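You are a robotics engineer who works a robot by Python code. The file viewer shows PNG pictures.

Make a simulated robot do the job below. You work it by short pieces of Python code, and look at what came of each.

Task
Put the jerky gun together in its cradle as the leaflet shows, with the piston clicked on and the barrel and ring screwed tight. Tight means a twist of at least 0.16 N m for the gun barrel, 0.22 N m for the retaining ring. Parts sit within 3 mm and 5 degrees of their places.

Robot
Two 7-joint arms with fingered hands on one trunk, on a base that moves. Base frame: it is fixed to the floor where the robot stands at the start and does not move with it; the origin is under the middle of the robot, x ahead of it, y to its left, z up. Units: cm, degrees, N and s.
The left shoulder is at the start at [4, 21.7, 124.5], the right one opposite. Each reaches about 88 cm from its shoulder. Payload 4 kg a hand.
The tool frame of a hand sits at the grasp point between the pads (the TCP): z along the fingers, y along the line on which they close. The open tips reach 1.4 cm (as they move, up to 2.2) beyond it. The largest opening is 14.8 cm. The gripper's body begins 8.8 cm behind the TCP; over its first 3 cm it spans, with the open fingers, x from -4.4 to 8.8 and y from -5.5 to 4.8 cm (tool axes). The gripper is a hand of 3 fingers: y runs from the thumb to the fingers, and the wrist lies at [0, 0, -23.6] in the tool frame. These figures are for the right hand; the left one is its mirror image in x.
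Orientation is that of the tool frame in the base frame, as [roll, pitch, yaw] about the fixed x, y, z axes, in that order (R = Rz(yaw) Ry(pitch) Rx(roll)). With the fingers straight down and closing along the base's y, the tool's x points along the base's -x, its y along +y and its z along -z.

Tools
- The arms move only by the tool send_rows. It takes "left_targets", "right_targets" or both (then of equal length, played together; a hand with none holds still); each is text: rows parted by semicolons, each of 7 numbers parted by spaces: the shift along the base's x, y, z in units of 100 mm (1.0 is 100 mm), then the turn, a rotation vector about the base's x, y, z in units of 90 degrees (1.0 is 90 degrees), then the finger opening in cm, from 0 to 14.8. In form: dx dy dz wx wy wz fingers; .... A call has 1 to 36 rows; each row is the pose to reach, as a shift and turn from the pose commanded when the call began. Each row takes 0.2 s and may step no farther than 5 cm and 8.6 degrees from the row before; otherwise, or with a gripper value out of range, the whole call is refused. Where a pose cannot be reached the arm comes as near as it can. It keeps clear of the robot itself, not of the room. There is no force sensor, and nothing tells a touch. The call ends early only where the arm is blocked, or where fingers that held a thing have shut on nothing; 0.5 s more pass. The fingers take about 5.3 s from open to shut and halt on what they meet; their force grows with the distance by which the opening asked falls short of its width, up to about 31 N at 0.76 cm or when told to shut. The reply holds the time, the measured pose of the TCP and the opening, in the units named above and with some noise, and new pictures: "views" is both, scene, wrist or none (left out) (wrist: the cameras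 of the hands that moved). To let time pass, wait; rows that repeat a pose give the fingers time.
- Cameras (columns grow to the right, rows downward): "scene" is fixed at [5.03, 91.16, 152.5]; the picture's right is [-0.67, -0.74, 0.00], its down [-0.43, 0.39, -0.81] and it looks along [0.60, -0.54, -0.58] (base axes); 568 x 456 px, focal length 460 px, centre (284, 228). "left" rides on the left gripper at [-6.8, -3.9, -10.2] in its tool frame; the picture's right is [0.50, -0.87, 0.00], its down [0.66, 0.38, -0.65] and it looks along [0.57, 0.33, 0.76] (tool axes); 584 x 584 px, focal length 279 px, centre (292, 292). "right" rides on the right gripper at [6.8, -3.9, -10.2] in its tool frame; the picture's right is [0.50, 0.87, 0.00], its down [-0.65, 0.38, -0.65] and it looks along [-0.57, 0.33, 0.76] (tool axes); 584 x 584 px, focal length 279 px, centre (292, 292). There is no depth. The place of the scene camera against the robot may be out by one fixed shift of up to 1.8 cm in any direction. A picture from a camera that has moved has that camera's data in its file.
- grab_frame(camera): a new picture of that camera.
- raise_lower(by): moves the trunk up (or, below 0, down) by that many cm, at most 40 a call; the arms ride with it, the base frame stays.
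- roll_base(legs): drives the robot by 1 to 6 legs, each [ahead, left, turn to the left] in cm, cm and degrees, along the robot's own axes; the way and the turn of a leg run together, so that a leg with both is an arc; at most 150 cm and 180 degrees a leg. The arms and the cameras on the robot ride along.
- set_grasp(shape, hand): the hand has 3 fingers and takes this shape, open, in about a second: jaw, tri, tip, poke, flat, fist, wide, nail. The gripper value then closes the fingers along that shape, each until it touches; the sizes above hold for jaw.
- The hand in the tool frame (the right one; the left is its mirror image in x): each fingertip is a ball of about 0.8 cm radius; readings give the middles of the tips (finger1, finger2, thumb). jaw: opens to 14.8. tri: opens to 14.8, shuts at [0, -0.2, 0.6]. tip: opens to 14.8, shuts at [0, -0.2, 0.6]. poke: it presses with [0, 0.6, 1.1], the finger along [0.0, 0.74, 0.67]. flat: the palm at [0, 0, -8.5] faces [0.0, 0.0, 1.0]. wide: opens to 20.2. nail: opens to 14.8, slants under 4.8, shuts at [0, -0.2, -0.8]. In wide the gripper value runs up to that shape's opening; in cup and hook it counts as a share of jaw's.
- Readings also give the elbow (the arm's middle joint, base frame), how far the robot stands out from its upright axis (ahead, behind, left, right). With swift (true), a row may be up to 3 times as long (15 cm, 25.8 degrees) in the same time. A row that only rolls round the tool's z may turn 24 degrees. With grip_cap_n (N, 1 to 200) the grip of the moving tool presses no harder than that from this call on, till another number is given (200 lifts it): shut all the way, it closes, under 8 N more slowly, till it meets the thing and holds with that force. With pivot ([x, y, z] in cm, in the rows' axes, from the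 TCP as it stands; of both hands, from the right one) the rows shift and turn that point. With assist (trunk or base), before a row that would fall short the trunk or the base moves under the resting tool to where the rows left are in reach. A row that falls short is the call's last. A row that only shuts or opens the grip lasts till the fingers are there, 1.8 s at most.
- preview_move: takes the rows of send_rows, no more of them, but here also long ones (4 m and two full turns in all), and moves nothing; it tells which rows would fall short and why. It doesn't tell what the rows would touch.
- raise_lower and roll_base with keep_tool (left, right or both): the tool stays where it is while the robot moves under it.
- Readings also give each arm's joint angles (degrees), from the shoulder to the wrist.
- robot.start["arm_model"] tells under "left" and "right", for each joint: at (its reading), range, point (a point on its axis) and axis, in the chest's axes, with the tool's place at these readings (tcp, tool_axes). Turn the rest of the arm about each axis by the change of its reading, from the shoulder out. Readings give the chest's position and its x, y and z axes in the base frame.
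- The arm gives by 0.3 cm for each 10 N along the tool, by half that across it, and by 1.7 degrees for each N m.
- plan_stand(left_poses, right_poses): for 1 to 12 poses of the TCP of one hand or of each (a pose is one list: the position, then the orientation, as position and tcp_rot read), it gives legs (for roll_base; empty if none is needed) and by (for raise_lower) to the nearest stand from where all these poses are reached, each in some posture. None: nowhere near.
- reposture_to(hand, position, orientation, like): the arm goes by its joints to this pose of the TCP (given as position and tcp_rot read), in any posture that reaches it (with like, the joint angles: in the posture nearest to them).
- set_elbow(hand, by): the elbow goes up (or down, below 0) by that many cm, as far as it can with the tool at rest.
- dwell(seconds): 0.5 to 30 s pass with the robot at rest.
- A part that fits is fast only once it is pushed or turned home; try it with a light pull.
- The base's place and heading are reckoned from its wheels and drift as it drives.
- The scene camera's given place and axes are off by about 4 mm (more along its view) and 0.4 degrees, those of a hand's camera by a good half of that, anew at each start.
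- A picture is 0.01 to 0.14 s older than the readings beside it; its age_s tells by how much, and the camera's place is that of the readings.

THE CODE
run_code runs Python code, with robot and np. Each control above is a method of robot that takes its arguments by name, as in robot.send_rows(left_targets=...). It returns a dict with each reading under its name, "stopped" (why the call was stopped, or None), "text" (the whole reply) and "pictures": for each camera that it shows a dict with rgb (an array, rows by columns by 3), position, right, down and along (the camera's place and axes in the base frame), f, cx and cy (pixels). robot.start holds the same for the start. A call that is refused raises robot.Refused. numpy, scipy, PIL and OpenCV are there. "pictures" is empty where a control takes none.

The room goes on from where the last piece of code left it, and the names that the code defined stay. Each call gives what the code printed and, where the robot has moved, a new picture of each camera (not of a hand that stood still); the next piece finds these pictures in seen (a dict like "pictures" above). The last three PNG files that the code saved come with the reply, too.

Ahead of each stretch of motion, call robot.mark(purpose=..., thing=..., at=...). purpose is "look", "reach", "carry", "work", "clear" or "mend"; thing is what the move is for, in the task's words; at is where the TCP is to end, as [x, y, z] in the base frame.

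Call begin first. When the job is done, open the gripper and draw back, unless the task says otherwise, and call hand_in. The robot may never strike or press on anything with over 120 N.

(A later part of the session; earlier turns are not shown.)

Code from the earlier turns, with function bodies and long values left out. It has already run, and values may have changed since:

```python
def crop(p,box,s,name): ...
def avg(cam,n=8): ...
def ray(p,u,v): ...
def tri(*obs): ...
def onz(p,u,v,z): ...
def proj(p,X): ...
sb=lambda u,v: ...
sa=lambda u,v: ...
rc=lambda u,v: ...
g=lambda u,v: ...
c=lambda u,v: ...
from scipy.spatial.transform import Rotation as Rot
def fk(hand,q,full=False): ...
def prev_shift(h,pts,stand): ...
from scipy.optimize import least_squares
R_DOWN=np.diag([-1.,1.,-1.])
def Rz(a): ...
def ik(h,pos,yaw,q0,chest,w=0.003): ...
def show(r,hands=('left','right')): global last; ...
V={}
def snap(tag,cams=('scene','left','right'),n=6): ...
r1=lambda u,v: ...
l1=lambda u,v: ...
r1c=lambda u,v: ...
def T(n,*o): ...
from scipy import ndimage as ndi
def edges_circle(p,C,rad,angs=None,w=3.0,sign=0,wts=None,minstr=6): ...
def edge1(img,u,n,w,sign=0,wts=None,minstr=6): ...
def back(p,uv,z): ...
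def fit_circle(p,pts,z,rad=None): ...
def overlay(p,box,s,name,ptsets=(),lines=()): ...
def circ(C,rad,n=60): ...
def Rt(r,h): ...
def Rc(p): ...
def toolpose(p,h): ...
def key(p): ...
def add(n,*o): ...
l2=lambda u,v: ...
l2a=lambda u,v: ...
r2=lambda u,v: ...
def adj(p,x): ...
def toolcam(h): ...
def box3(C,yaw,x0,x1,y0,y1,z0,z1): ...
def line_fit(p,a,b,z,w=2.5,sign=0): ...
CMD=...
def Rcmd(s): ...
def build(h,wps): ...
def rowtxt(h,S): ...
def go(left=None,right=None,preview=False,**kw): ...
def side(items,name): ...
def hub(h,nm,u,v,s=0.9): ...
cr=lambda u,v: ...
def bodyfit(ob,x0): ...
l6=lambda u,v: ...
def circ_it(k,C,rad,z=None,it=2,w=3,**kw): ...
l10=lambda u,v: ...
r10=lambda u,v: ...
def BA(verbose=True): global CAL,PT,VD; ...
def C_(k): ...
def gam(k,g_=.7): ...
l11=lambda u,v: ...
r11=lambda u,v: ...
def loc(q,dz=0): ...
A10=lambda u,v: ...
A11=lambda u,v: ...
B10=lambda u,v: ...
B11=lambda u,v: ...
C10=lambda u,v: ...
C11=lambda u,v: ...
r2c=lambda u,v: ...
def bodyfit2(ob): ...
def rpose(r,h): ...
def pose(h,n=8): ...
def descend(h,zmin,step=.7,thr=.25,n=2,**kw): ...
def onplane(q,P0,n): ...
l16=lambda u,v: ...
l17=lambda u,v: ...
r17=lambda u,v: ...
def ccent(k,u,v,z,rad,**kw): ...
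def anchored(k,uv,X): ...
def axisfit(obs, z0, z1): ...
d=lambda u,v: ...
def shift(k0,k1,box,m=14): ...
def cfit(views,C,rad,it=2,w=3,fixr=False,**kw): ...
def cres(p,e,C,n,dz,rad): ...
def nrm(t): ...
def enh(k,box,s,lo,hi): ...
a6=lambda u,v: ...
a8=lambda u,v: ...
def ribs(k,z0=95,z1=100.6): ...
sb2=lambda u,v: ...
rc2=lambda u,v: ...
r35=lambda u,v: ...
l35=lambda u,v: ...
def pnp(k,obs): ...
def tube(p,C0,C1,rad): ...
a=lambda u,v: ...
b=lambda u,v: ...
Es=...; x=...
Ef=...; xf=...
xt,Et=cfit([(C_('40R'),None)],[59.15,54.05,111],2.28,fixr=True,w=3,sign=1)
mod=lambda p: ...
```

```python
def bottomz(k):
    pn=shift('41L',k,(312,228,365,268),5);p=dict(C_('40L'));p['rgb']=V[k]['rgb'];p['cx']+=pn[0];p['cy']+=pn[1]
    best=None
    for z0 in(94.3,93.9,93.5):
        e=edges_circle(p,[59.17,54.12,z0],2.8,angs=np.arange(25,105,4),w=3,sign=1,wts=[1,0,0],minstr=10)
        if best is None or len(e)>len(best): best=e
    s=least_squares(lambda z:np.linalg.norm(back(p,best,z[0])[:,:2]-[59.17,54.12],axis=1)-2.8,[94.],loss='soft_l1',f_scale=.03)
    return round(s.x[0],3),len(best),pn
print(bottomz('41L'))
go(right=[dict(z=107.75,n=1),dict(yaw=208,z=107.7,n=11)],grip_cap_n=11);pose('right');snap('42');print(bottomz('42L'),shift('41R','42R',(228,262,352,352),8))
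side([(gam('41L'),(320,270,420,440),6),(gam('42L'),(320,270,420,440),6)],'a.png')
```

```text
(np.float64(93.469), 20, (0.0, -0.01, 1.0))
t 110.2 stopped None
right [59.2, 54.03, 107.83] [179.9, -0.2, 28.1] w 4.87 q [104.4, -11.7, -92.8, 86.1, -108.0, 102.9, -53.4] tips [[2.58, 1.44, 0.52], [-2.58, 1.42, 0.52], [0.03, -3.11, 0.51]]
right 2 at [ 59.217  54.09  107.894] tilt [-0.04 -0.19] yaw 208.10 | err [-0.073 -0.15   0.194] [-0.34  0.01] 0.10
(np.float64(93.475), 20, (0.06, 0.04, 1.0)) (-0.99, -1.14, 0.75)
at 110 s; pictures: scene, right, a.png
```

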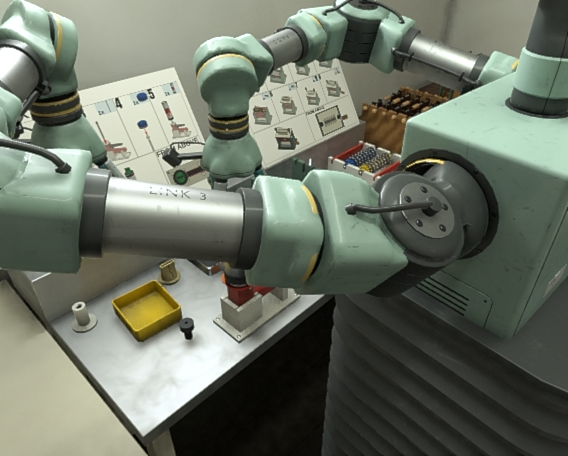

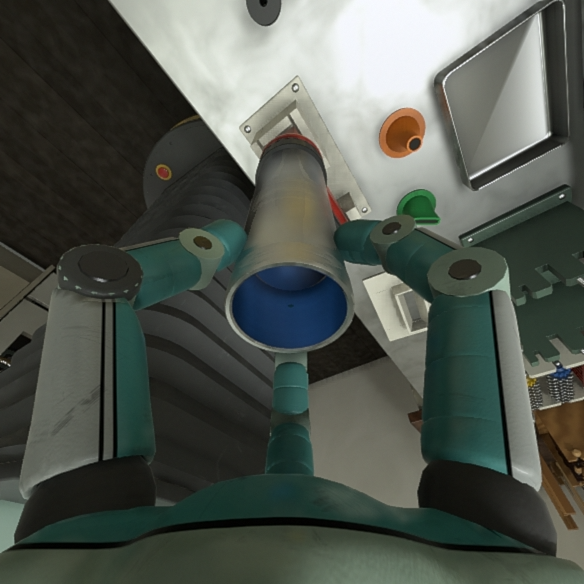

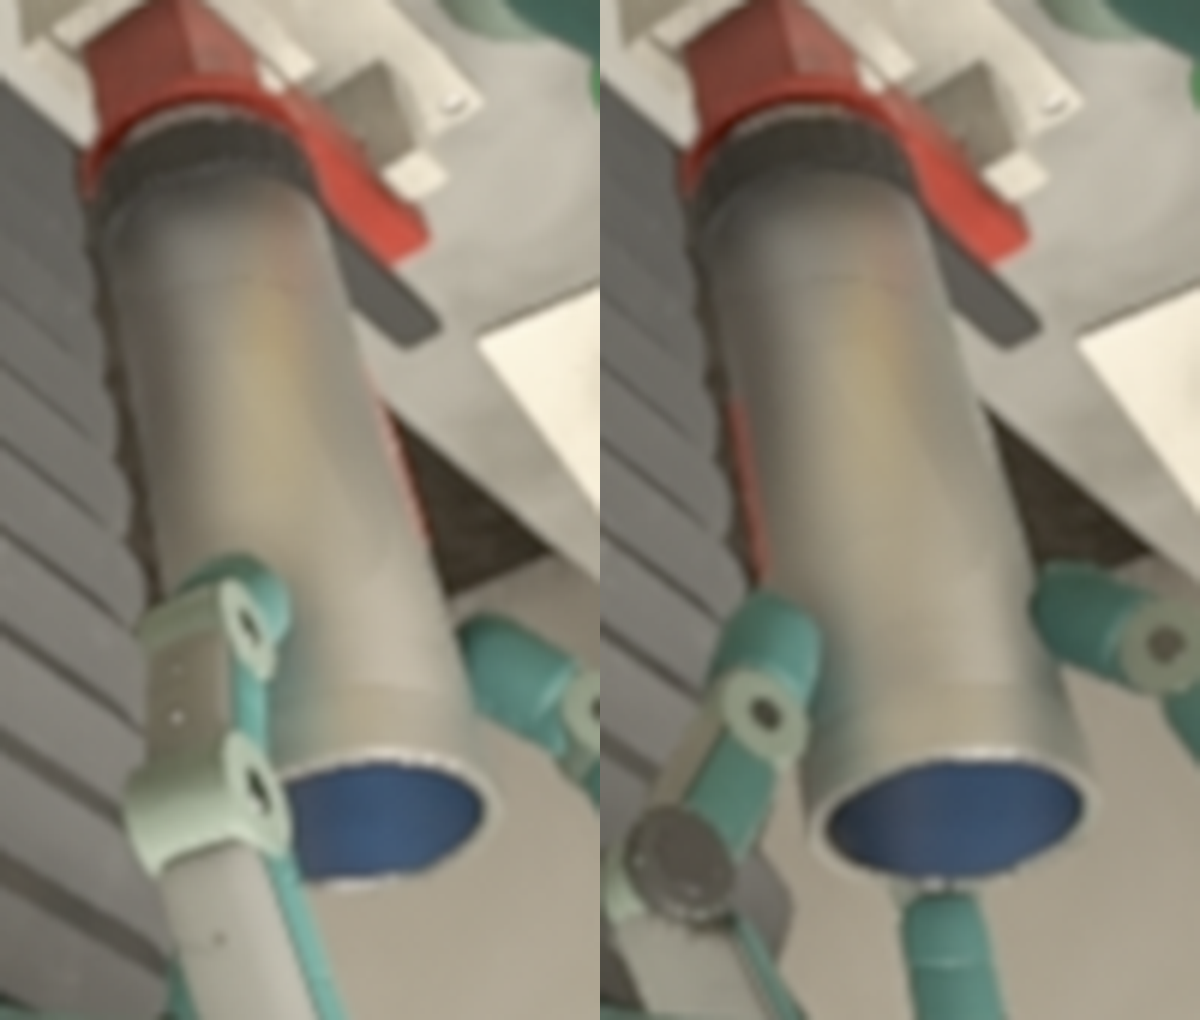

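```python
def rimz(k,z0=110.2):
    pn=shift('41L',k,(312,228,365,268),5);p=dict(C_('40L'));p['rgb']=V[k]['rgb'];p['cx']+=pn[0];p['cy']+=pn[1]
    out=[]
    for zz,rad,an,sg,wt in[(z0,2.28,np.arange(45,115,4),1,[1,0,0]),(z0-14.4,2.5,np.arange(35,100,4),-1,[.6,.6,.6])]:
        for i in range(2):
            e=edges_circle(p,[59.17,54.12,zz],rad,angs=an,w=5 if i==0 else 2,sign=sg,wts=wt,minstr=5)
            if len(e)<3: zz=np.nan;break
            zz=least_squares(lambda z:np.linalg.norm(back(p,e,z[0])[:,:2]-[59.17,54.12],axis=1)-rad,[zz],loss='soft_l1',f_scale=.03).x[0]
        out.append(round(float(zz),3))
    return out
print(rimz('41L'),rimz('42L'))
wr=[dict(z=107.6,yaw=200,n=1),dict(yaw=100,n=6)]
go(right=wr,preview=True)
go(right=wr);pose('right');snap('43');print(rimz('43L'),shift('41R','43R',(228,262,352,352),8))
side([(gam('42L'),(320,270,420,440),6),(gam('43L'),(320,270,420,440),6)],'a.png')
```

```text
[110.159, 95.578] [110.077, 96.023]
7 rows every row is in reach
right fingertips at the last pose, as now bent (base frame): [[58.2, 51.3, 107.1], [57.2, 56.4, 107.2], [62.2, 54.6, 107.2]]
t 112.1 stopped None
right [59.22, 53.91, 107.84] [-179.6, 0.1, -80.2] w 4.84 q [97.7, -11.7, -85.6, 86.4, -120.7, 113.9, 51.0] tips [[2.58, 1.44, 0.52], [-2.58, 1.42, 0.52], [0.03, -3.11, 0.51]]
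right 2 at [ 59.242  54.026 107.851] tilt [ 0.17 -0.35] yaw 99.82 | err [-0.048 -0.214  0.251] [-0.13 -0.15] -0.18
[109.967, 95.421] (-1.94, -0.3, 0.6)
at 112 s; pictures: scene, right, a.png
```

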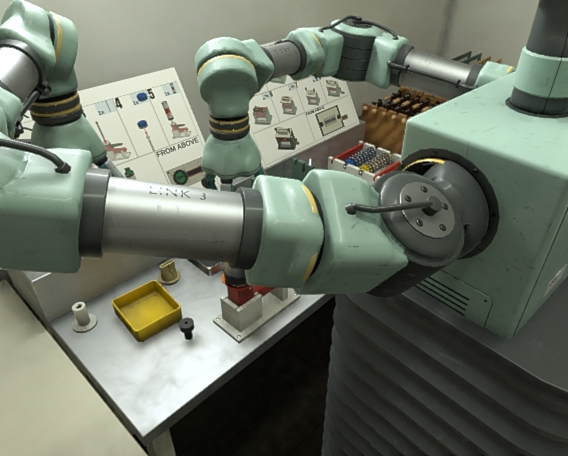

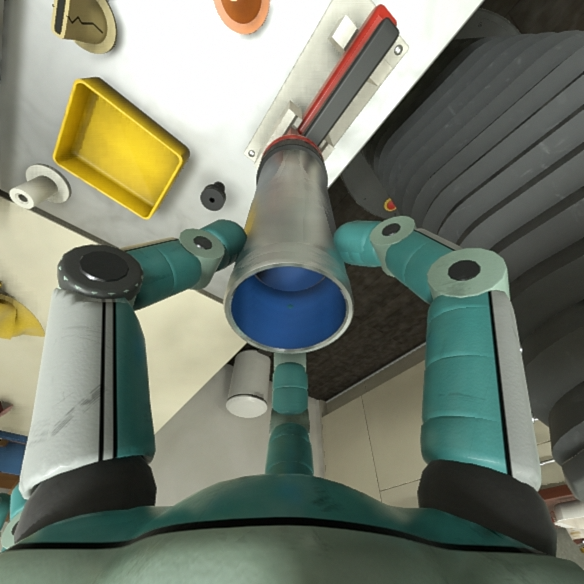

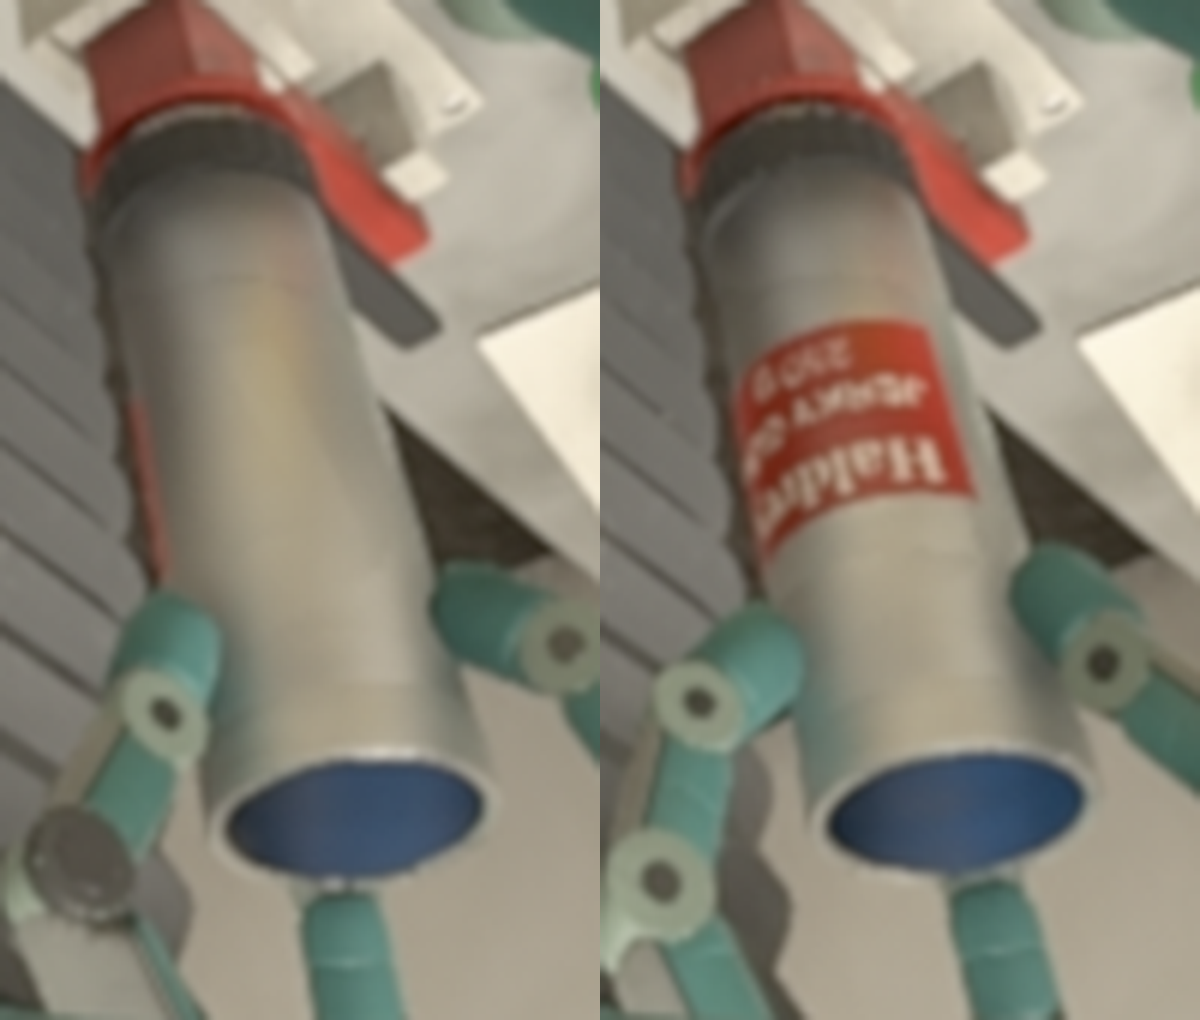

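```python
wr=[dict(z=107.55,yaw=92,n=1),dict(yaw=-16,n=6)]
go(right=wr,preview=True)
r=go(right=wr);pose('right');snap('44');print(rimz('44L',109.9),[l for l in r['text'].split('\n') if 'allow' in l])
side([(gam('43L'),(320,270,420,440),6),(gam('44L'),(320,270,420,440),6)],'a.png')
```

```text
7 rows every row is in reach
right fingertips at the last pose, as now bent (base frame): [[57.1, 56.2, 107.1], [62.1, 54.8, 107.1], [58.3, 51.1, 107.1]]
t 114.1 stopped None
right [59.11, 54.04, 107.77] [179.8, 0.3, 164.1] w 4.83 q [88.3, -13.5, -74.6, 86.3, -142.8, 133.7, 155.2] tips [[2.51, 1.62, 0.49], [-2.58, 1.42, 0.52], [0.07, -2.99, 0.4]]
right 2 at [ 59.118  54.108 107.768] tilt [ 0.13 -0.29] yaw -15.89 | err [-0.172 -0.132  0.218] [-0.17 -0.09] 0.11
[109.877, 95.394] ["right joints allow a turn about the tool's z of: [30.0, -340.0]"]
at 114 s; pictures: scene, right, a.png
```

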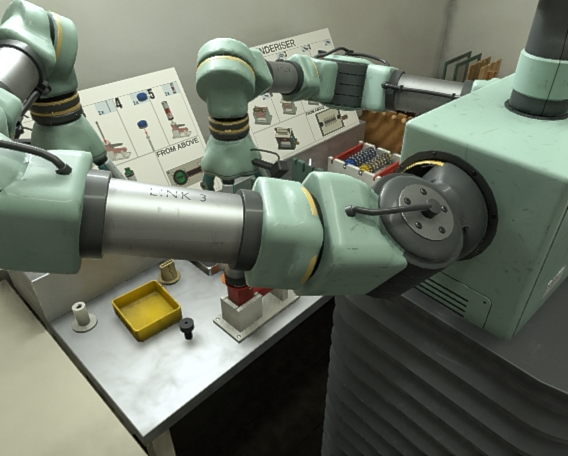

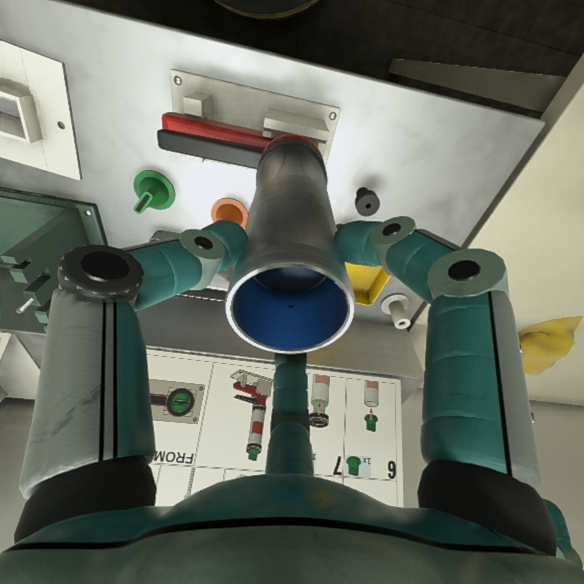

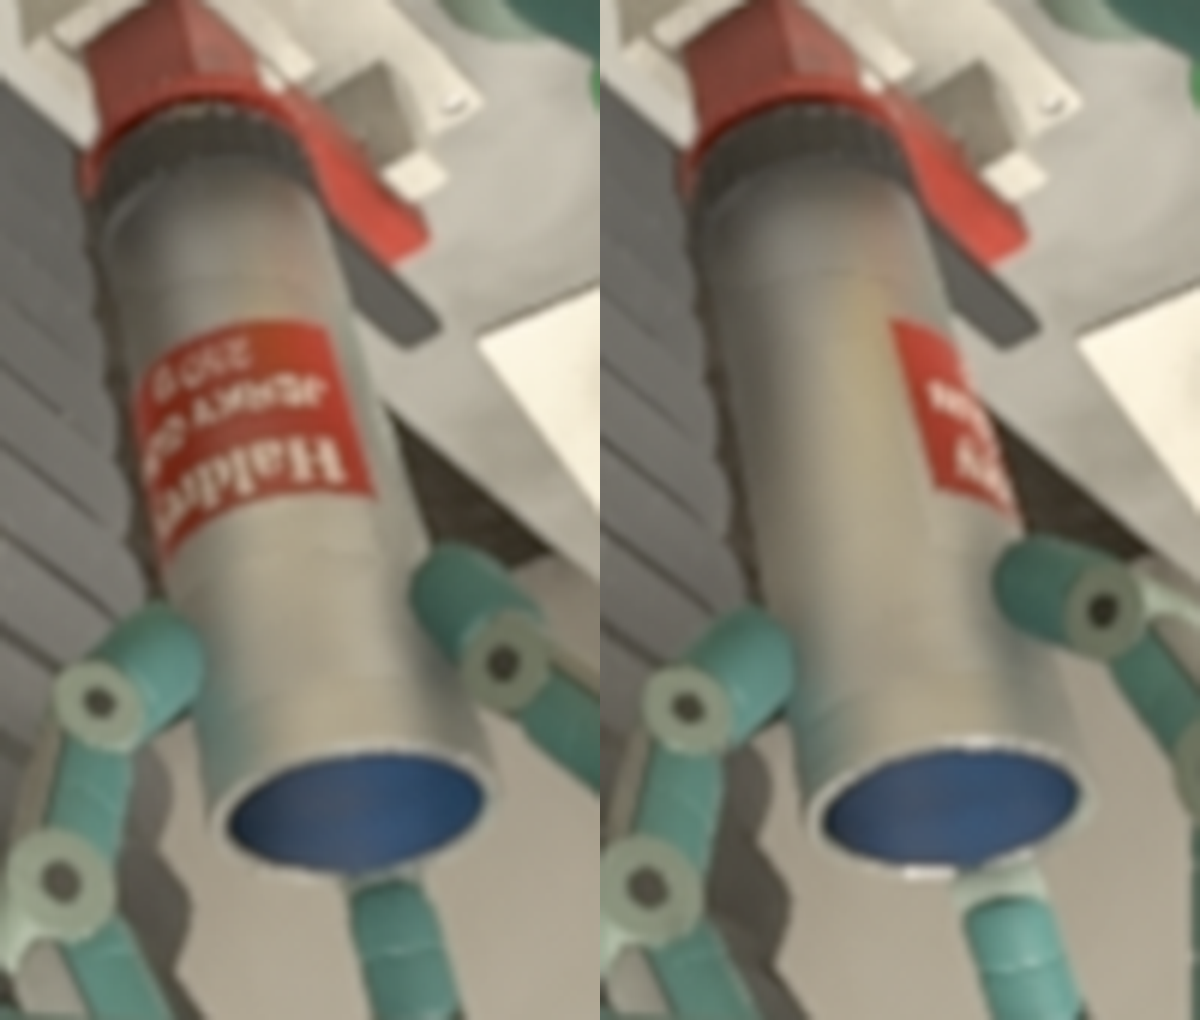

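```python
def rowtxt(h,S):
    s0=CMD[h];rows=[]
    for s in S:
        if np.allclose(s['tilt'],s0['tilt']): rv=nrm(s['tilt'])*(s['yaw']-s0['yaw'])/90
        else: rv=(Rcmd(s)*Rcmd(s0).inv()).as_rotvec(degrees=True)/90
        rows.append('%.4f %.4f %.4f %.5f %.5f %.5f %.2f'%(*((s['p']-s0['p'])/10),*rv,s['w']))
    return '; '.join(rows)
def Lcam(k):
    pn=shift('41L',k,(312,228,365,268),5);p=dict(C_('40L'));p['rgb']=V[k]['rgb'];p['cx']+=pn[0];p['cy']+=pn[1];return p
def label(k,ztop):
    out=[]
    for cam in('L','R'):
        p=Lcam(k+'L') if cam=='L' else C_(k+'R');d=p['position'][:2]-[59.17,54.12];a0=np.degrees(np.arctan2(d[1],d[0]));lim=75 if cam=='L' else 60
        an=np.arange(a0-lim,a0+lim,.5);zs=np.arange(ztop-9.6,ztop-6.4,.1)
        X=np.stack([59.17+2.5*np.cos(np.radians(an))[None]+0*zs[:,None],54.12+2.5*np.sin(np.radians(an))[None]+0*zs[:,None],zs[:,None]+0*an[None]],-1);uv=proj(p,X)-.5
        I=p['rgb'];red=ndi.map_coordinates((I[...,0]-I[...,1])/(I[...,0]+I[...,1]+5),[uv[...,1],uv[...,0]],order=1);m=np.percentile(red,75,axis=0)>.3
        out+=[(cam,'start' if m[i+1] else 'end',round(float(an[i]%360),1)) for i in range(len(m)-1) if m[i]!=m[i+1]]
    return out
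for k,z in[('41',110.16),('42',110.08),('43',109.97),('44',109.88)]: print(k,label(k,z))
wr=[dict(z=107.7,w=4.9,n=1),dict(w=6.3,n=1),dict(yaw=304,n=14)]
go(right=wr,preview=True)
go(right=wr);pose('right');snap('45');print(rimz('45L',109.9),label('45',109.88))
```

```text
41 []
42 []
43 [('L', 'start', 20.3)]
44 [('L', 'start', 2.3), ('L', 'end', 40.3)]
16 rows every row is in reach
right fingertips at the last pose, as now bent (base frame): [[59.0, 57.1, 107.3], [61.9, 52.8, 107.3], [56.7, 52.4, 107.2]]
t 118.6 stopped None
right [59.08, 54.01, 107.82] [179.9, -0.2, 124.0] w 6.37 q [109.1, -12.0, -98.3, 86.4, -99.0, 94.7, -147.3] tips [[3.41, 1.93, 0.55], [-3.38, 1.97, 0.54], [0.05, -3.87, 0.45]]
right 2 at [ 59.136  54.064 107.807] tilt [0.23 0.02] yaw 303.98 | err [-0.154 -0.176  0.107] [-0.07  0.22] -0.02
[109.883, 95.736] [('L', 'start', 0.3), ('L', 'end', 39.8)]
at 119 s; pictures: scene, right
```

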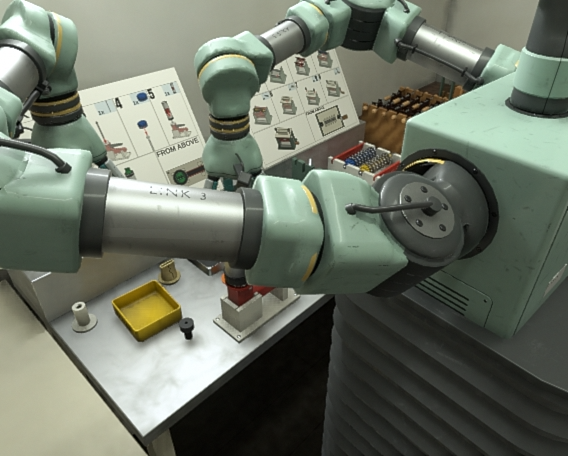

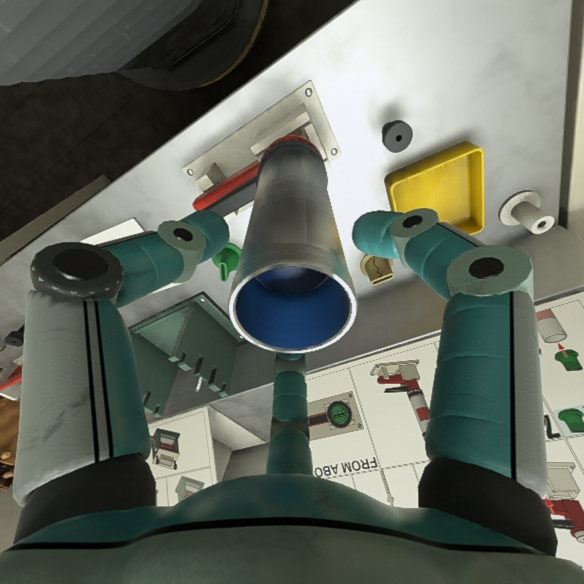

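```python
def tang():
    ft=np.array(last['right_fingertips']);return ((np.degrees(np.arctan2(ft[:,1],ft[:,0]))-[29.7,149.7,-90.2])).round(1)
KN=[46];LEND=40.;ZR=109.88
def stroke(yaws,dzturn=.32):
    global LEND,ZR
    for yw in yaws:
        dy=CMD['right']['yaw']-yw
        go(right=[dict(d=[0,0,-dzturn*dy/360],yaw=CMD['right']['yaw']-8,n=1),dict(yaw=yw,a=17)]);p,t,y=pose('right')
        k=str(KN[0]);KN[0]+=1;snap(k,n=4);z=rimz(k+'L',ZR-.05)[0];lb=label(k,z);LEND-=dy
        ex={'end':LEND%360,'start':(LEND-136)%360};errs=[round((a_-ex[n_]+180)%360-180,1) for c_,n_,a_ in lb if c_=='R' or 8<a_<125]
        print(k,'rim',z,'dz',round(ZR-z,3),'label',lb,'expected',ex,'errs',errs,'tang',tang());dz=ZR-z;ZR=z
        if (errs and min(np.abs(errs))>7) or y-yw>.4 or abs(tang().mean())>2.5: print('resistance');return True
    return False
go(right=[dict(d=[.03,.05,0],w=5.8,n=1),dict(w=4.2,n=1),dict(n=1)],grip_cap_n=9)
stroke([224,144,64,-16])
```

```text
t 120.1 stopped None
right [59.16, 54.09, 107.75] [180.0, -0.1, 123.9] w 4.6 q [109.0, -12.1, -98.4, 86.1, -99.0, 94.7, -147.4] tips [[2.65, 1.5, 0.6], [-2.73, 1.65, 0.6], [0.1, -2.94, 0.55]]
t 122.3 stopped None
right [59.25, 54.02, 107.62] [179.9, -0.4, 44.1] w 4.65 q [106.2, -11.8, -95.2, 86.6, -104.5, 99.0, -68.0] tips [[2.65, 1.5, 0.6], [-2.74, 1.55, 0.51], [0.1, -2.94, 0.55]]
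right 2 at [ 59.291  54.156 107.571] tilt [ 0.29 -0.3 ] yaw 224.17 | err [-0.029 -0.134 -0.058] [-0.01 -0.1 ] 0.17
46 rim 109.834 dz 0.046 label [] expected {'end': 320.0, 'start': 184.0} errs [] tang [-0.2  0.8  2.1]
t 124.1 stopped None
right [59.26, 54.04, 107.57] [-179.6, 0.0, -36.0] w 4.65 q [101.9, -11.6, -90.5, 86.5, -112.3, 105.9, 10.1] tips [[2.65, 1.5, 0.6], [-2.67, 1.51, 0.57], [0.1, -2.94, 0.55]]
right 2 at [ 59.239  54.114 107.531] tilt [ 0.34 -0.24] yaw 143.97 | err [-0.081 -0.176 -0.027] [ 0.04 -0.04] -0.03
47 rim 109.722 dz 0.112 label [('L', 'start', 109.3)] expected {'end': 240.0, 'start': 104.0} errs [5.3] tang [-0.2  0.8  2.1]
t 125.9 stopped None
right [59.16, 54.07, 107.52] [-180.0, 0.1, -115.8] w 4.65 q [96.1, -11.9, -84.3, 86.3, -123.4, 116.1, 85.7] tips [[2.65, 1.5, 0.6], [-2.67, 1.51, 0.57], [0.1, -2.94, 0.55]]
right 2 at [ 59.244  54.064 107.53 ] tilt [ 0.12 -0.09] yaw 64.20 | err [-0.076 -0.226  0.044] [-0.18  0.11] 0.20
48 rim 109.686 dz 0.036 label [('L', 'start', 27.3)] expected {'end': 160.0, 'start': 24.0} errs [3.3] tang [-0.2  0.8  2.1]
t 127.6 stopped None
right [59.14, 54.12, 107.48] [179.9, 0.2, 164.2] w 4.63 q [88.4, -13.2, -76.3, 86.4, -140.4, 130.7, 157.3] tips [[2.65, 1.5, 0.6], [-2.68, 1.62, 0.56], [0.1, -2.94, 0.55]]
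right 2 at [ 59.204  54.209 107.513] tilt [ 0.01 -0.21] yaw -15.81 | err [-0.116 -0.081  0.098] [-0.29 -0.01] 0.19
49 rim 109.595 dz 0.091 label [('L', 'start', 7.3), ('L', 'end', 81.3)] expected {'end': 80.0, 'start': 304.0} errs [1.3] tang [-0.2 -0.9  2.1]
at 128 s; pictures: scene, right
```

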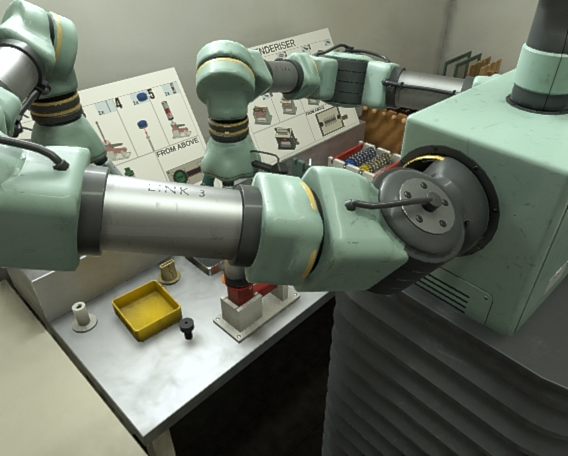

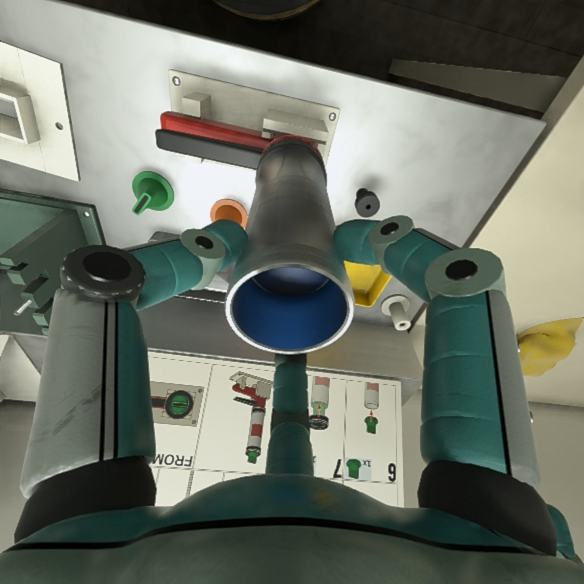

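```python
LEND=82.
go(right=[dict(w=6.2,n=1),dict(yaw=304,n=14),dict(w=4.2,n=1),dict(n=1)])
stroke([224,164,114,64,24,-16])
k=str(KN[0]-1);side([(gam('49L'),(320,270,420,440),6),(gam(k+'L'),(320,270,420,440),6)],'a.png')
```

```text
t 133.0 stopped None
right [59.17, 54.12, 107.52] [179.9, -0.3, 124.1] w 4.71 q [109.1, -12.2, -98.9, 86.3, -98.6, 93.9, -147.3] tips [[2.54, 1.47, 0.48], [-2.72, 1.53, 0.55], [0.1, -2.94, 0.55]]
t 134.8 stopped None
right [59.17, 54.15, 107.45] [-179.9, -0.4, 44.0] w 4.74 q [106.3, -11.9, -95.7, 86.5, -103.9, 98.2, -67.7] tips [[2.57, 1.62, 0.53], [-2.72, 1.53, 0.55], [0.1, -2.94, 0.55]]
right 2 at [ 59.204  54.162 107.419] tilt [ 0.34 -0.23] yaw 223.99 | err [-0.116 -0.128  0.074] [ 0.04 -0.03] -0.01
50 rim 109.539 dz 0.056 label [] expected {'end': 2.0, 'start': 226.0} errs [] tang [2.5 0.9 2.1]
t 136.4 stopped None
right [59.27, 54.15, 107.42] [-179.8, -0.1, -15.8] w 4.73 q [103.0, -11.8, -92.3, 86.2, -109.8, 103.6, -9.5] tips [[2.57, 1.62, 0.53], [-2.67, 1.62, 0.49], [0.09, -2.99, 0.48]]
right 2 at [ 59.315  54.227 107.408] tilt [ 0.11 -0.08] yaw 164.16 | err [-0.005 -0.063  0.117] [-0.19  0.12] 0.16
51 rim 109.553 dz -0.014 label [] expected {'end': 302.0, 'start': 166.0} errs [] tang [ 2.5 -0.9  1.9]
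t 137.7 stopped None
right [59.25, 54.12, 107.37] [-179.8, 0.3, -66.1] w 4.73 q [99.5, -11.6, -88.4, 86.5, -116.1, 109.1, 39.0] tips [[2.57, 1.62, 0.53], [-2.67, 1.62, 0.49], [0.09, -2.99, 0.48]]
right 2 at [ 59.226  54.176 107.391] tilt [ 0.38 -0.03] yaw 113.99 | err [-0.094 -0.114  0.144] [0.08 0.17] -0.01
52 rim 109.461 dz 0.092 label [('L', 'start', 121.3)] expected {'end': 252.0, 'start': 116.0} errs [5.3] tang [ 2.5 -0.9  1.9]
t 139.0 stopped None
right [59.3, 53.99, 107.3] [179.7, 0.2, -115.9] w 4.73 q [96.3, -11.8, -84.9, 86.2, -122.4, 115.0, 86.1] tips [[2.57, 1.62, 0.53], [-2.67, 1.62, 0.49], [0.09, -2.99, 0.48]]
right 2 at [ 59.287  54.084 107.351] tilt [0.26 0.18] yaw 64.11 | err [-0.033 -0.206  0.148] [-0.04  0.38] 0.11
53 rim 109.392 dz 0.069 label [('L', 'start', 70.3)] expected {'end': 202.0, 'start': 66.0} errs [4.3] tang [ 2.5 -0.9  1.9]
t 140.1 stopped None
right [59.26, 54.01, 107.27] [179.9, 0.1, -155.8] w 4.73 q [92.3, -12.4, -80.8, 86.3, -131.0, 122.4, 122.4] tips [[2.57, 1.62, 0.53], [-2.75, 1.47, 0.5], [0.09, -2.99, 0.48]]
right 2 at [ 59.186  54.102 107.264] tilt [ 0.06 -0.14] yaw 24.18 | err [-0.134 -0.188  0.097] [-0.24  0.06] 0.18
54 rim 109.339 dz 0.053 label [('L', 'start', 28.3)] expected {'end': 162.0, 'start': 26.0} errs [2.3] tang [2.5 2.2 1.9]
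t 141.3 stopped None
right [59.14, 54.07, 107.3] [179.8, 0.2, 164.0] w 4.7 q [88.9, -13.1, -77.0, 86.5, -139.0, 129.2, 158.4] tips [[2.57, 1.62, 0.53], [-2.75, 1.47, 0.5], [0.09, -2.99, 0.48]]
right 2 at [ 59.165  54.158 107.273] tilt [ 0.16 -0.31] yaw -15.98 | err [-0.155 -0.132  0.141] [-0.14 -0.11] 0.02
55 rim 109.275 dz 0.064 label [('L', 'start', 0.8), ('L', 'end', 127.3)] expected {'end': 122.0, 'start': 346.0} errs [] tang [2.5 2.2 1.9]
at 141 s; pictures: scene, a.png
```

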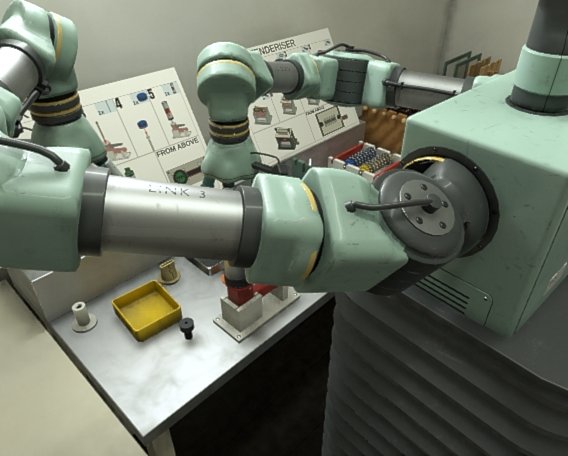

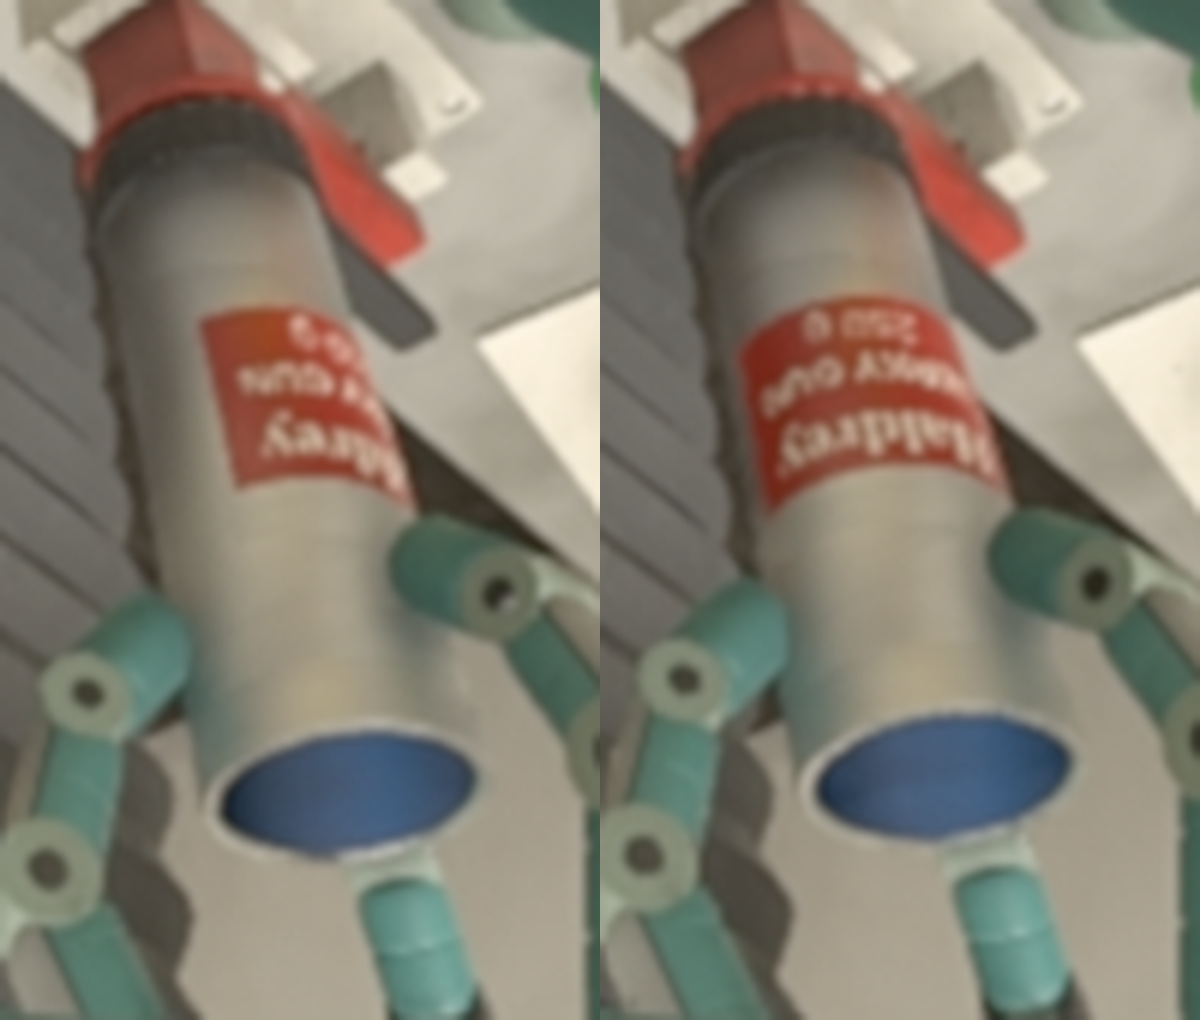

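```python
LEND=125.
go(right=[dict(w=6.2,n=1),dict(yaw=304,n=14),dict(w=4.2,n=1),dict(n=1)]);snap('56');KN[0]=57;print(label('56',109.27),tang())
def stroke(yaws,dzturn=.33):
    global LEND,ZR
    for yw in yaws:
        dy=CMD['right']['yaw']-yw
        go(right=[dict(d=[0,0,-dzturn*dy/360],yaw=yw)]);p,t,y=pose('right')
        k=str(KN[0]);KN[0]+=1;snap(k,n=4);z=rimz(k+'L',ZR-.05)[0];lb=label(k,z);LEND-=dy
        ex={'end':LEND%360,'start':(LEND-133)%360};errs=[round((a_-ex[n_]+180)%360-180,1) for c_,n_,a_ in lb if c_=='R' or 12<a_<128]
        print(k,'rim',z,'dz',round(ZR-z,3),'label',lb,'expected',ex,'errs',errs,'tang',tang());dz=ZR-z;ZR=z
        if (errs and min(np.abs(errs))>5) or y-yw>.4 or abs(tang().mean())>3.5 or not errs: print('check');return True
    return False
stroke([272,240,208,176])
k=str(KN[0]-1);side([(gam('56L'),(320,270,420,440),6),(gam(k+'L'),(320,270,420,440),6)],'a.png')
```

```text
t 147.1 stopped None
right [59.17, 54.02, 107.26] [179.9, 0.0, 123.9] w 4.79 q [109.3, -12.4, -99.6, 86.3, -98.0, 93.0, -146.7] tips [[2.63, 1.46, 0.5], [-2.63, 1.51, 0.51], [0.09, -2.99, 0.48]]
[('L', 'start', 358.8), ('L', 'end', 124.8)] [-0.7  0.4  1.9]
t 148.5 stopped None
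right [59.16, 54.09, 107.26] [179.6, -0.2, 91.9] w 4.78 q [108.0, -12.3, -98.1, 86.6, -100.7, 95.0, -114.8] tips [[2.63, 1.46, 0.5], [-2.66, 1.62, 0.56], [0.09, -2.99, 0.48]]
right 2 at [ 59.21   54.184 107.205] tilt [ 0.18 -0.38] yaw 271.95 | err [-0.11  -0.106  0.103] [-0.12 -0.18] -0.05
57 rim 109.288 dz -0.013 label [('L', 'start', 5.8), ('L', 'end', 89.8)] expected {'end': 93.0, 'start': 320.0} errs [-3.2] tang [-0.7 -1.   1.9]
t 149.9 stopped None
right [59.12, 54.11, 107.11] [179.8, -0.4, 60.2] w 4.76 q [107.2, -12.0, -97.2, 86.7, -102.2, 96.2, -83.0] tips [[2.6, 1.6, 0.46], [-2.66, 1.62, 0.56], [0.09, -2.99, 0.48]]
right 2 at [ 59.127  54.214 107.094] tilt [ 0.2 -0.4] yaw 240.12 | err [-0.193 -0.076  0.022] [-0.1 -0.2] 0.12
58 rim 109.285 dz 0.003 label [('L', 'start', 3.3), ('L', 'end', 56.3)] expected {'end': 61.0, 'start': 288.0} errs [-4.7] tang [ 1.9 -1.   1.9]
t 151.3 stopped None
right [59.14, 54.12, 107.08] [-179.9, -0.1, 28.0] w 4.76 q [105.4, -11.9, -95.3, 86.3, -104.9, 99.1, -51.9] tips [[2.6, 1.6, 0.46], [-2.66, 1.62, 0.56], [0.09, -2.99, 0.48]]
right 2 at [ 59.131  54.155 107.155] tilt [ 0.12 -0.  ] yaw 207.92 | err [-0.189 -0.135  0.112] [-0.18  0.2 ] -0.08
59 rim 109.26 dz 0.025 label [('L', 'start', 359.8), ('L', 'end', 24.3), ('R', 'start', 12.4), ('R', 'end', 21.9)] expected {'end': 29.0, 'start': 256.0} errs [-4.7, 116.4, -7.1] tang [ 1.9 -1.   1.9]
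t 153.0 stopped None
right [59.22, 54.03, 107.17] [-179.6, -0.2, -3.7] w 4.73 q [104.2, -11.7, -94.0, 86.6, -107.3, 100.8, -20.6] tips [[2.6, 1.6, 0.46], [-2.59, 1.76, 0.42], [0.09, -2.99, 0.48]]
right 2 at [ 59.237  54.076 107.178] tilt [ 0.37 -0.21] yaw 176.37 | err [-0.083 -0.214  0.164] [ 0.07 -0.01] 0.37
60 rim 109.297 dz -0.037 label [('R', 'start', 343.5), ('R', 'end', 0.5)] expected {'end': 357.0, 'start': 224.0} errs [119.5, 3.5] tang [ 1.9 -3.9  1.9]
at 153 s; pictures: scene, right, a.png
```

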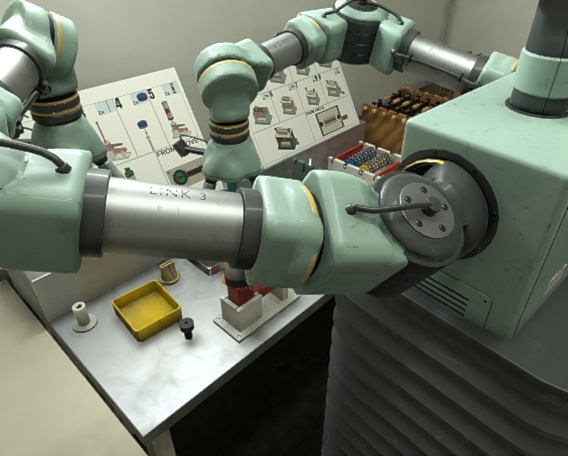

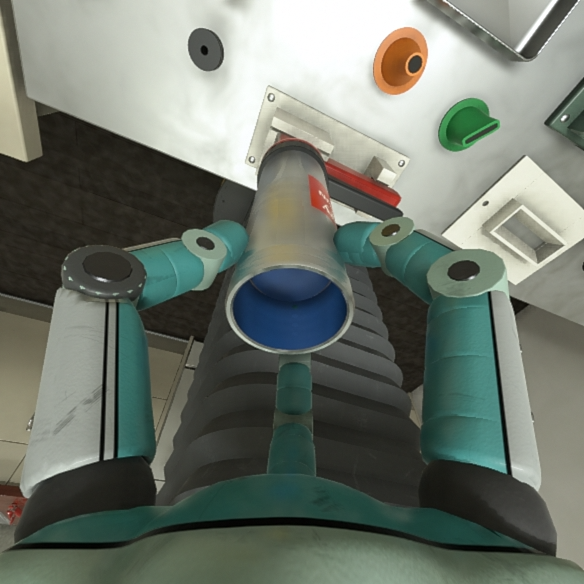

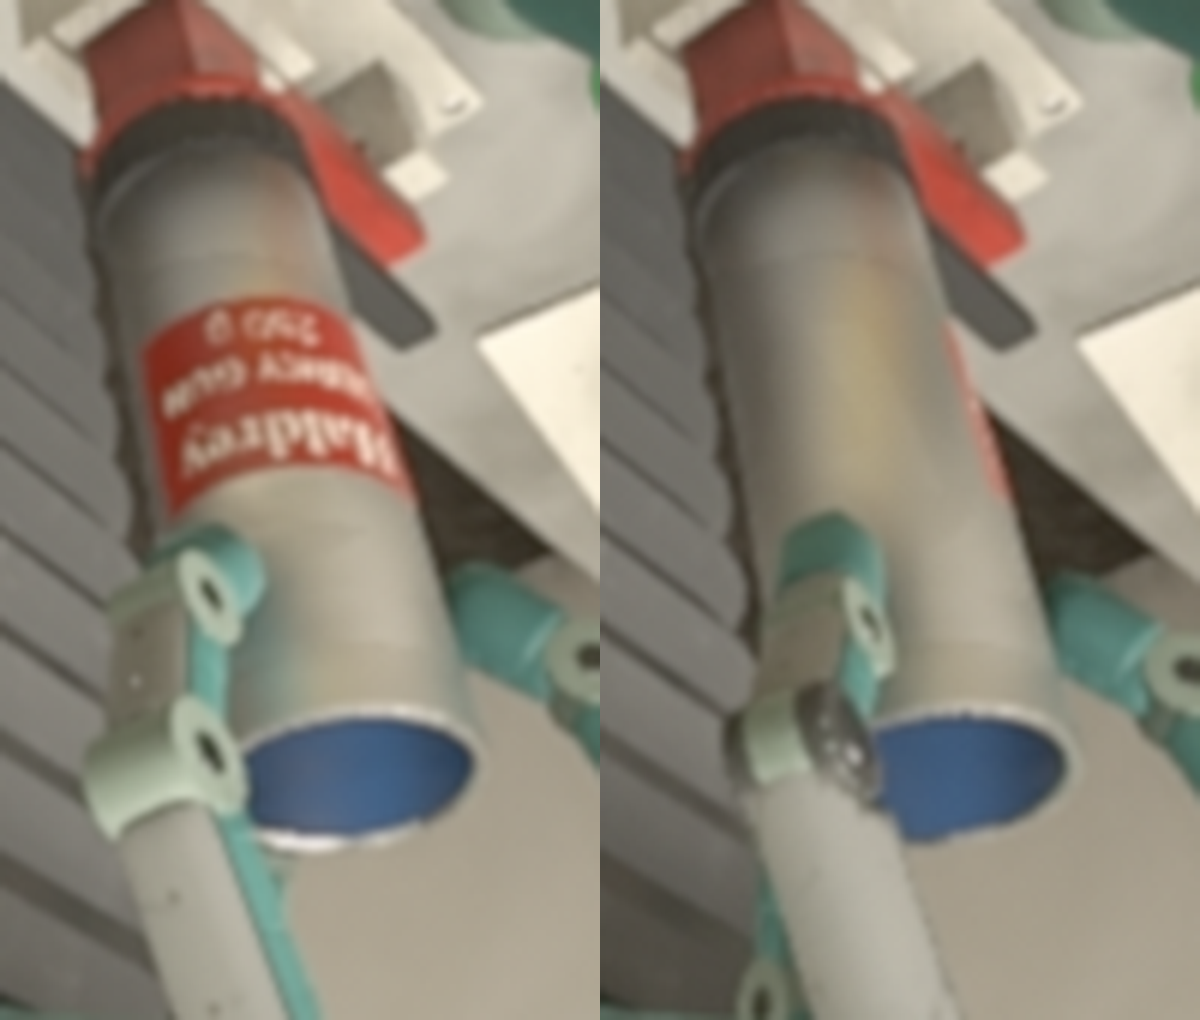

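```python
side([('58R',(170,130,430,480),2),('59R',(170,130,430,480),2),('60R',(170,130,430,480),2)],'a.png')
def autopnp(k,verbose=True):
    VD.pop(k,None);obs=[]
    for n,rad,sg in[('screwA',.37,1),('screwB',.37,1),('screwC',.37,1),('screwD',.37,1),('knob',.25,1),('orange',.5,1)]:
        p=C_(k);uv=proj(p,PT[n])
        if not(12<uv[0]<572 and 12<uv[1]<572): continue
        G=p['rgb'].mean(2) if n!='orange' else p['rgb'][...,0];best=None
        rin=proj(p,circ(PT[n],rad*(.85 if n[0]=='s' else .6),24))-.5;rout=proj(p,circ(PT[n],rad*1.45 if n!='orange' else .68,24))-.5
        for du in np.arange(-3,3.01,.2):
            for dv in np.arange(-3,3.01,.2):
                d=ndi.map_coordinates(G,[rout[:,1]+dv,rout[:,0]+du],order=1)-ndi.map_coordinates(G,[rin[:,1]+dv,rin[:,0]+du],order=1)
                if best is None or d.mean()>best[0]: best=(d.mean(),du,dv,(d>0).mean())
        if best[0]>15 and best[3]>.8: obs.append((n,uv+best[1:3]))
    if verbose: print([o[0] for o in obs])
    pnp(k,obs);h='right' if k[-1]=='R' else 'left'
    p,R=toolpose(adj(V[k],VD[k]),h);z=R[:,2];tilt=np.degrees([z[1],-z[0]]);Ry=Rot.from_rotvec(np.radians([*tilt,0])).as_matrix().T@R@R_DOWN.T
    yaw=np.degrees(np.arctan2(Ry[1,0],Ry[0,0]))%360;print(k,p.round(2),tilt.round(2),'yaw %.2f'%yaw);return p,tilt,yaw
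for k in ['56R','57R','58R','59R','60R']: autopnp(k)
def farf(k):
    I=V[k]['rgb'];out=[]
    for v0,v1 in[(372,395),(445,465)]:
        m=((I[v0:v1,262:325,1]-I[v0:v1,262:325,0])/(I[v0:v1,262:325,1]+I[v0:v1,262:325,0])).mean(0);m=np.clip(m/np.percentile(m,60),0,1);out.append(round(float((m*np.arange(262,325)).sum()/m.sum()),2))
    return out
print([(k,farf(k)) for k in ['45R','47R','48R','56R','58R','59R','60R']])
```

```text
['screwA', 'screwB', 'screwD', 'knob']
56R pnp [-0.05 -0.07  0.06  0.06 -0.06 -0.04] [-0.   0.1  0.3 -0.1 -0.1 -0.1 -0.3 -0.1]
56R [ 59.23  54.11 107.13] [-0.03 -0.1 ] yaw 303.79
['screwA', 'screwB', 'screwD', 'knob']
57R pnp [-0.07 -0.1   0.36  0.04  0.14 -0.11] [-0.8 -0.1  2.2 -1.3 -0.5  0.4 -0.5  0.4]
57R [ 59.31  54.13 106.81] [ 0.2  -0.38] yaw 272.18
['screwA', 'screwD', 'knob', 'orange']
58R pnp [-0.    0.08  0.05 -0.19  0.02 -0.03] [ 0.3  0.5 -0.   0.5 -0.  -0.5 -0.4 -0.2]
58R [ 59.13  54.19 107.12] [-0.03 -0.43] yaw 240.08
['screwA', 'screwC', 'screwD', 'orange']
59R pnp [ 0.04 -0.03  0.1  -0.06  0.1  -0.05] [ 0.3  0.1  0.1 -0.   0.2  0.3 -0.5 -0.4]
59R [ 59.14  54.11 107.14] [0.03 0.03] yaw 207.95
['screwA', 'screwC', 'screwD', 'knob', 'orange']
60R pnp [ 0.02 -0.03  0.17 -0.11  0.03  0.02] [ 0.2 -0.3 -0.1  0.1  0.  -0.   0.4  0.2 -0.4 -0.1]
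60R [ 59.17  54.05 107.05] [ 0.27 -0.11] yaw 176.44
[('45R', [288.27, 288.18]), ('47R', [289.7, 290.27]), ('48R', [289.26, 288.96]), ('56R', [288.68, 288.12]), ('58R', [291.21, 289.45]), ('59R', [290.77, 289.18]), ('60R', [294.24, 290.72])]
at 153 s; pictures: a.png
```

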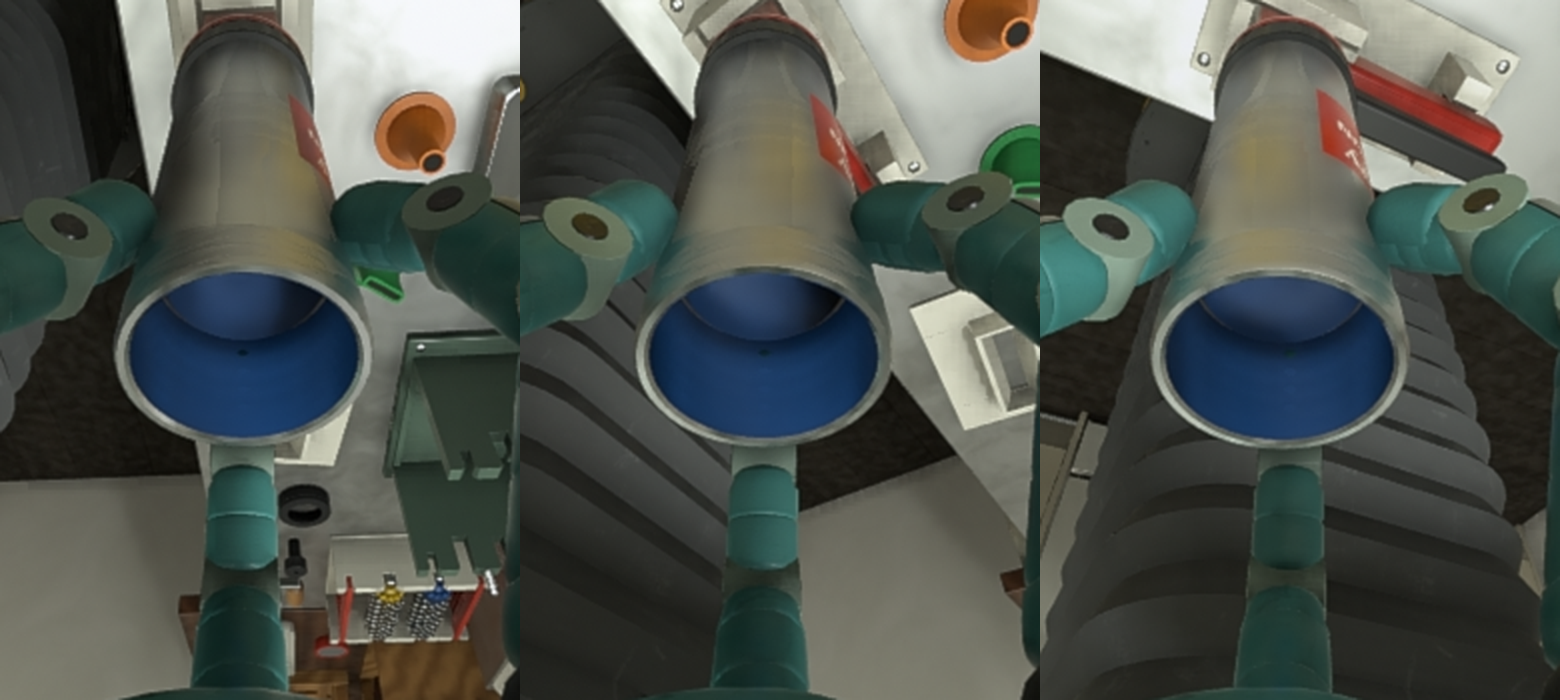

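```python
go(right=[dict(n=1),dict(yaw=162,n=4)],grip_cap_n=15);pose('right');snap('61');autopnp('61R');print(label('61',109.28),rimz('61L',109.25),farf('61R'))
side([('60R',(170,130,430,480),2.4),('61R',(170,130,430,480),2.4)],'a.png')
```

```text
t 154.6 stopped None
right [59.08, 54.19, 107.08] [-179.8, -0.1, -16.9] w 4.73 q [102.6, -12.0, -92.3, 86.1, -110.2, 103.6, -8.2] tips [[2.53, 1.42, 0.43], [-2.53, 1.84, 0.51], [0.09, -2.99, 0.48]]
right 2 at [ 59.161  54.171 107.147] tilt [ 0.13 -0.13] yaw 163.10 | err [-0.159 -0.119  0.133] [-0.17  0.07] 1.10
['screwC', 'screwD', 'knob', 'orange']
61R pnp [-0.01 -0.04  0.19 -0.15  0.02 -0.01] [-0.1  0.1  0.2  0.1  0.6 -0.1 -0.6 -0.1]
61R [ 59.12  54.13 107.06] [0.06 0.04] yaw 163.11
[('R', 'start', 340.2), ('R', 'end', 353.2)] [109.264, 95.195] [294.38, 291.27]
at 155 s; pictures: scene, right, a.png
```

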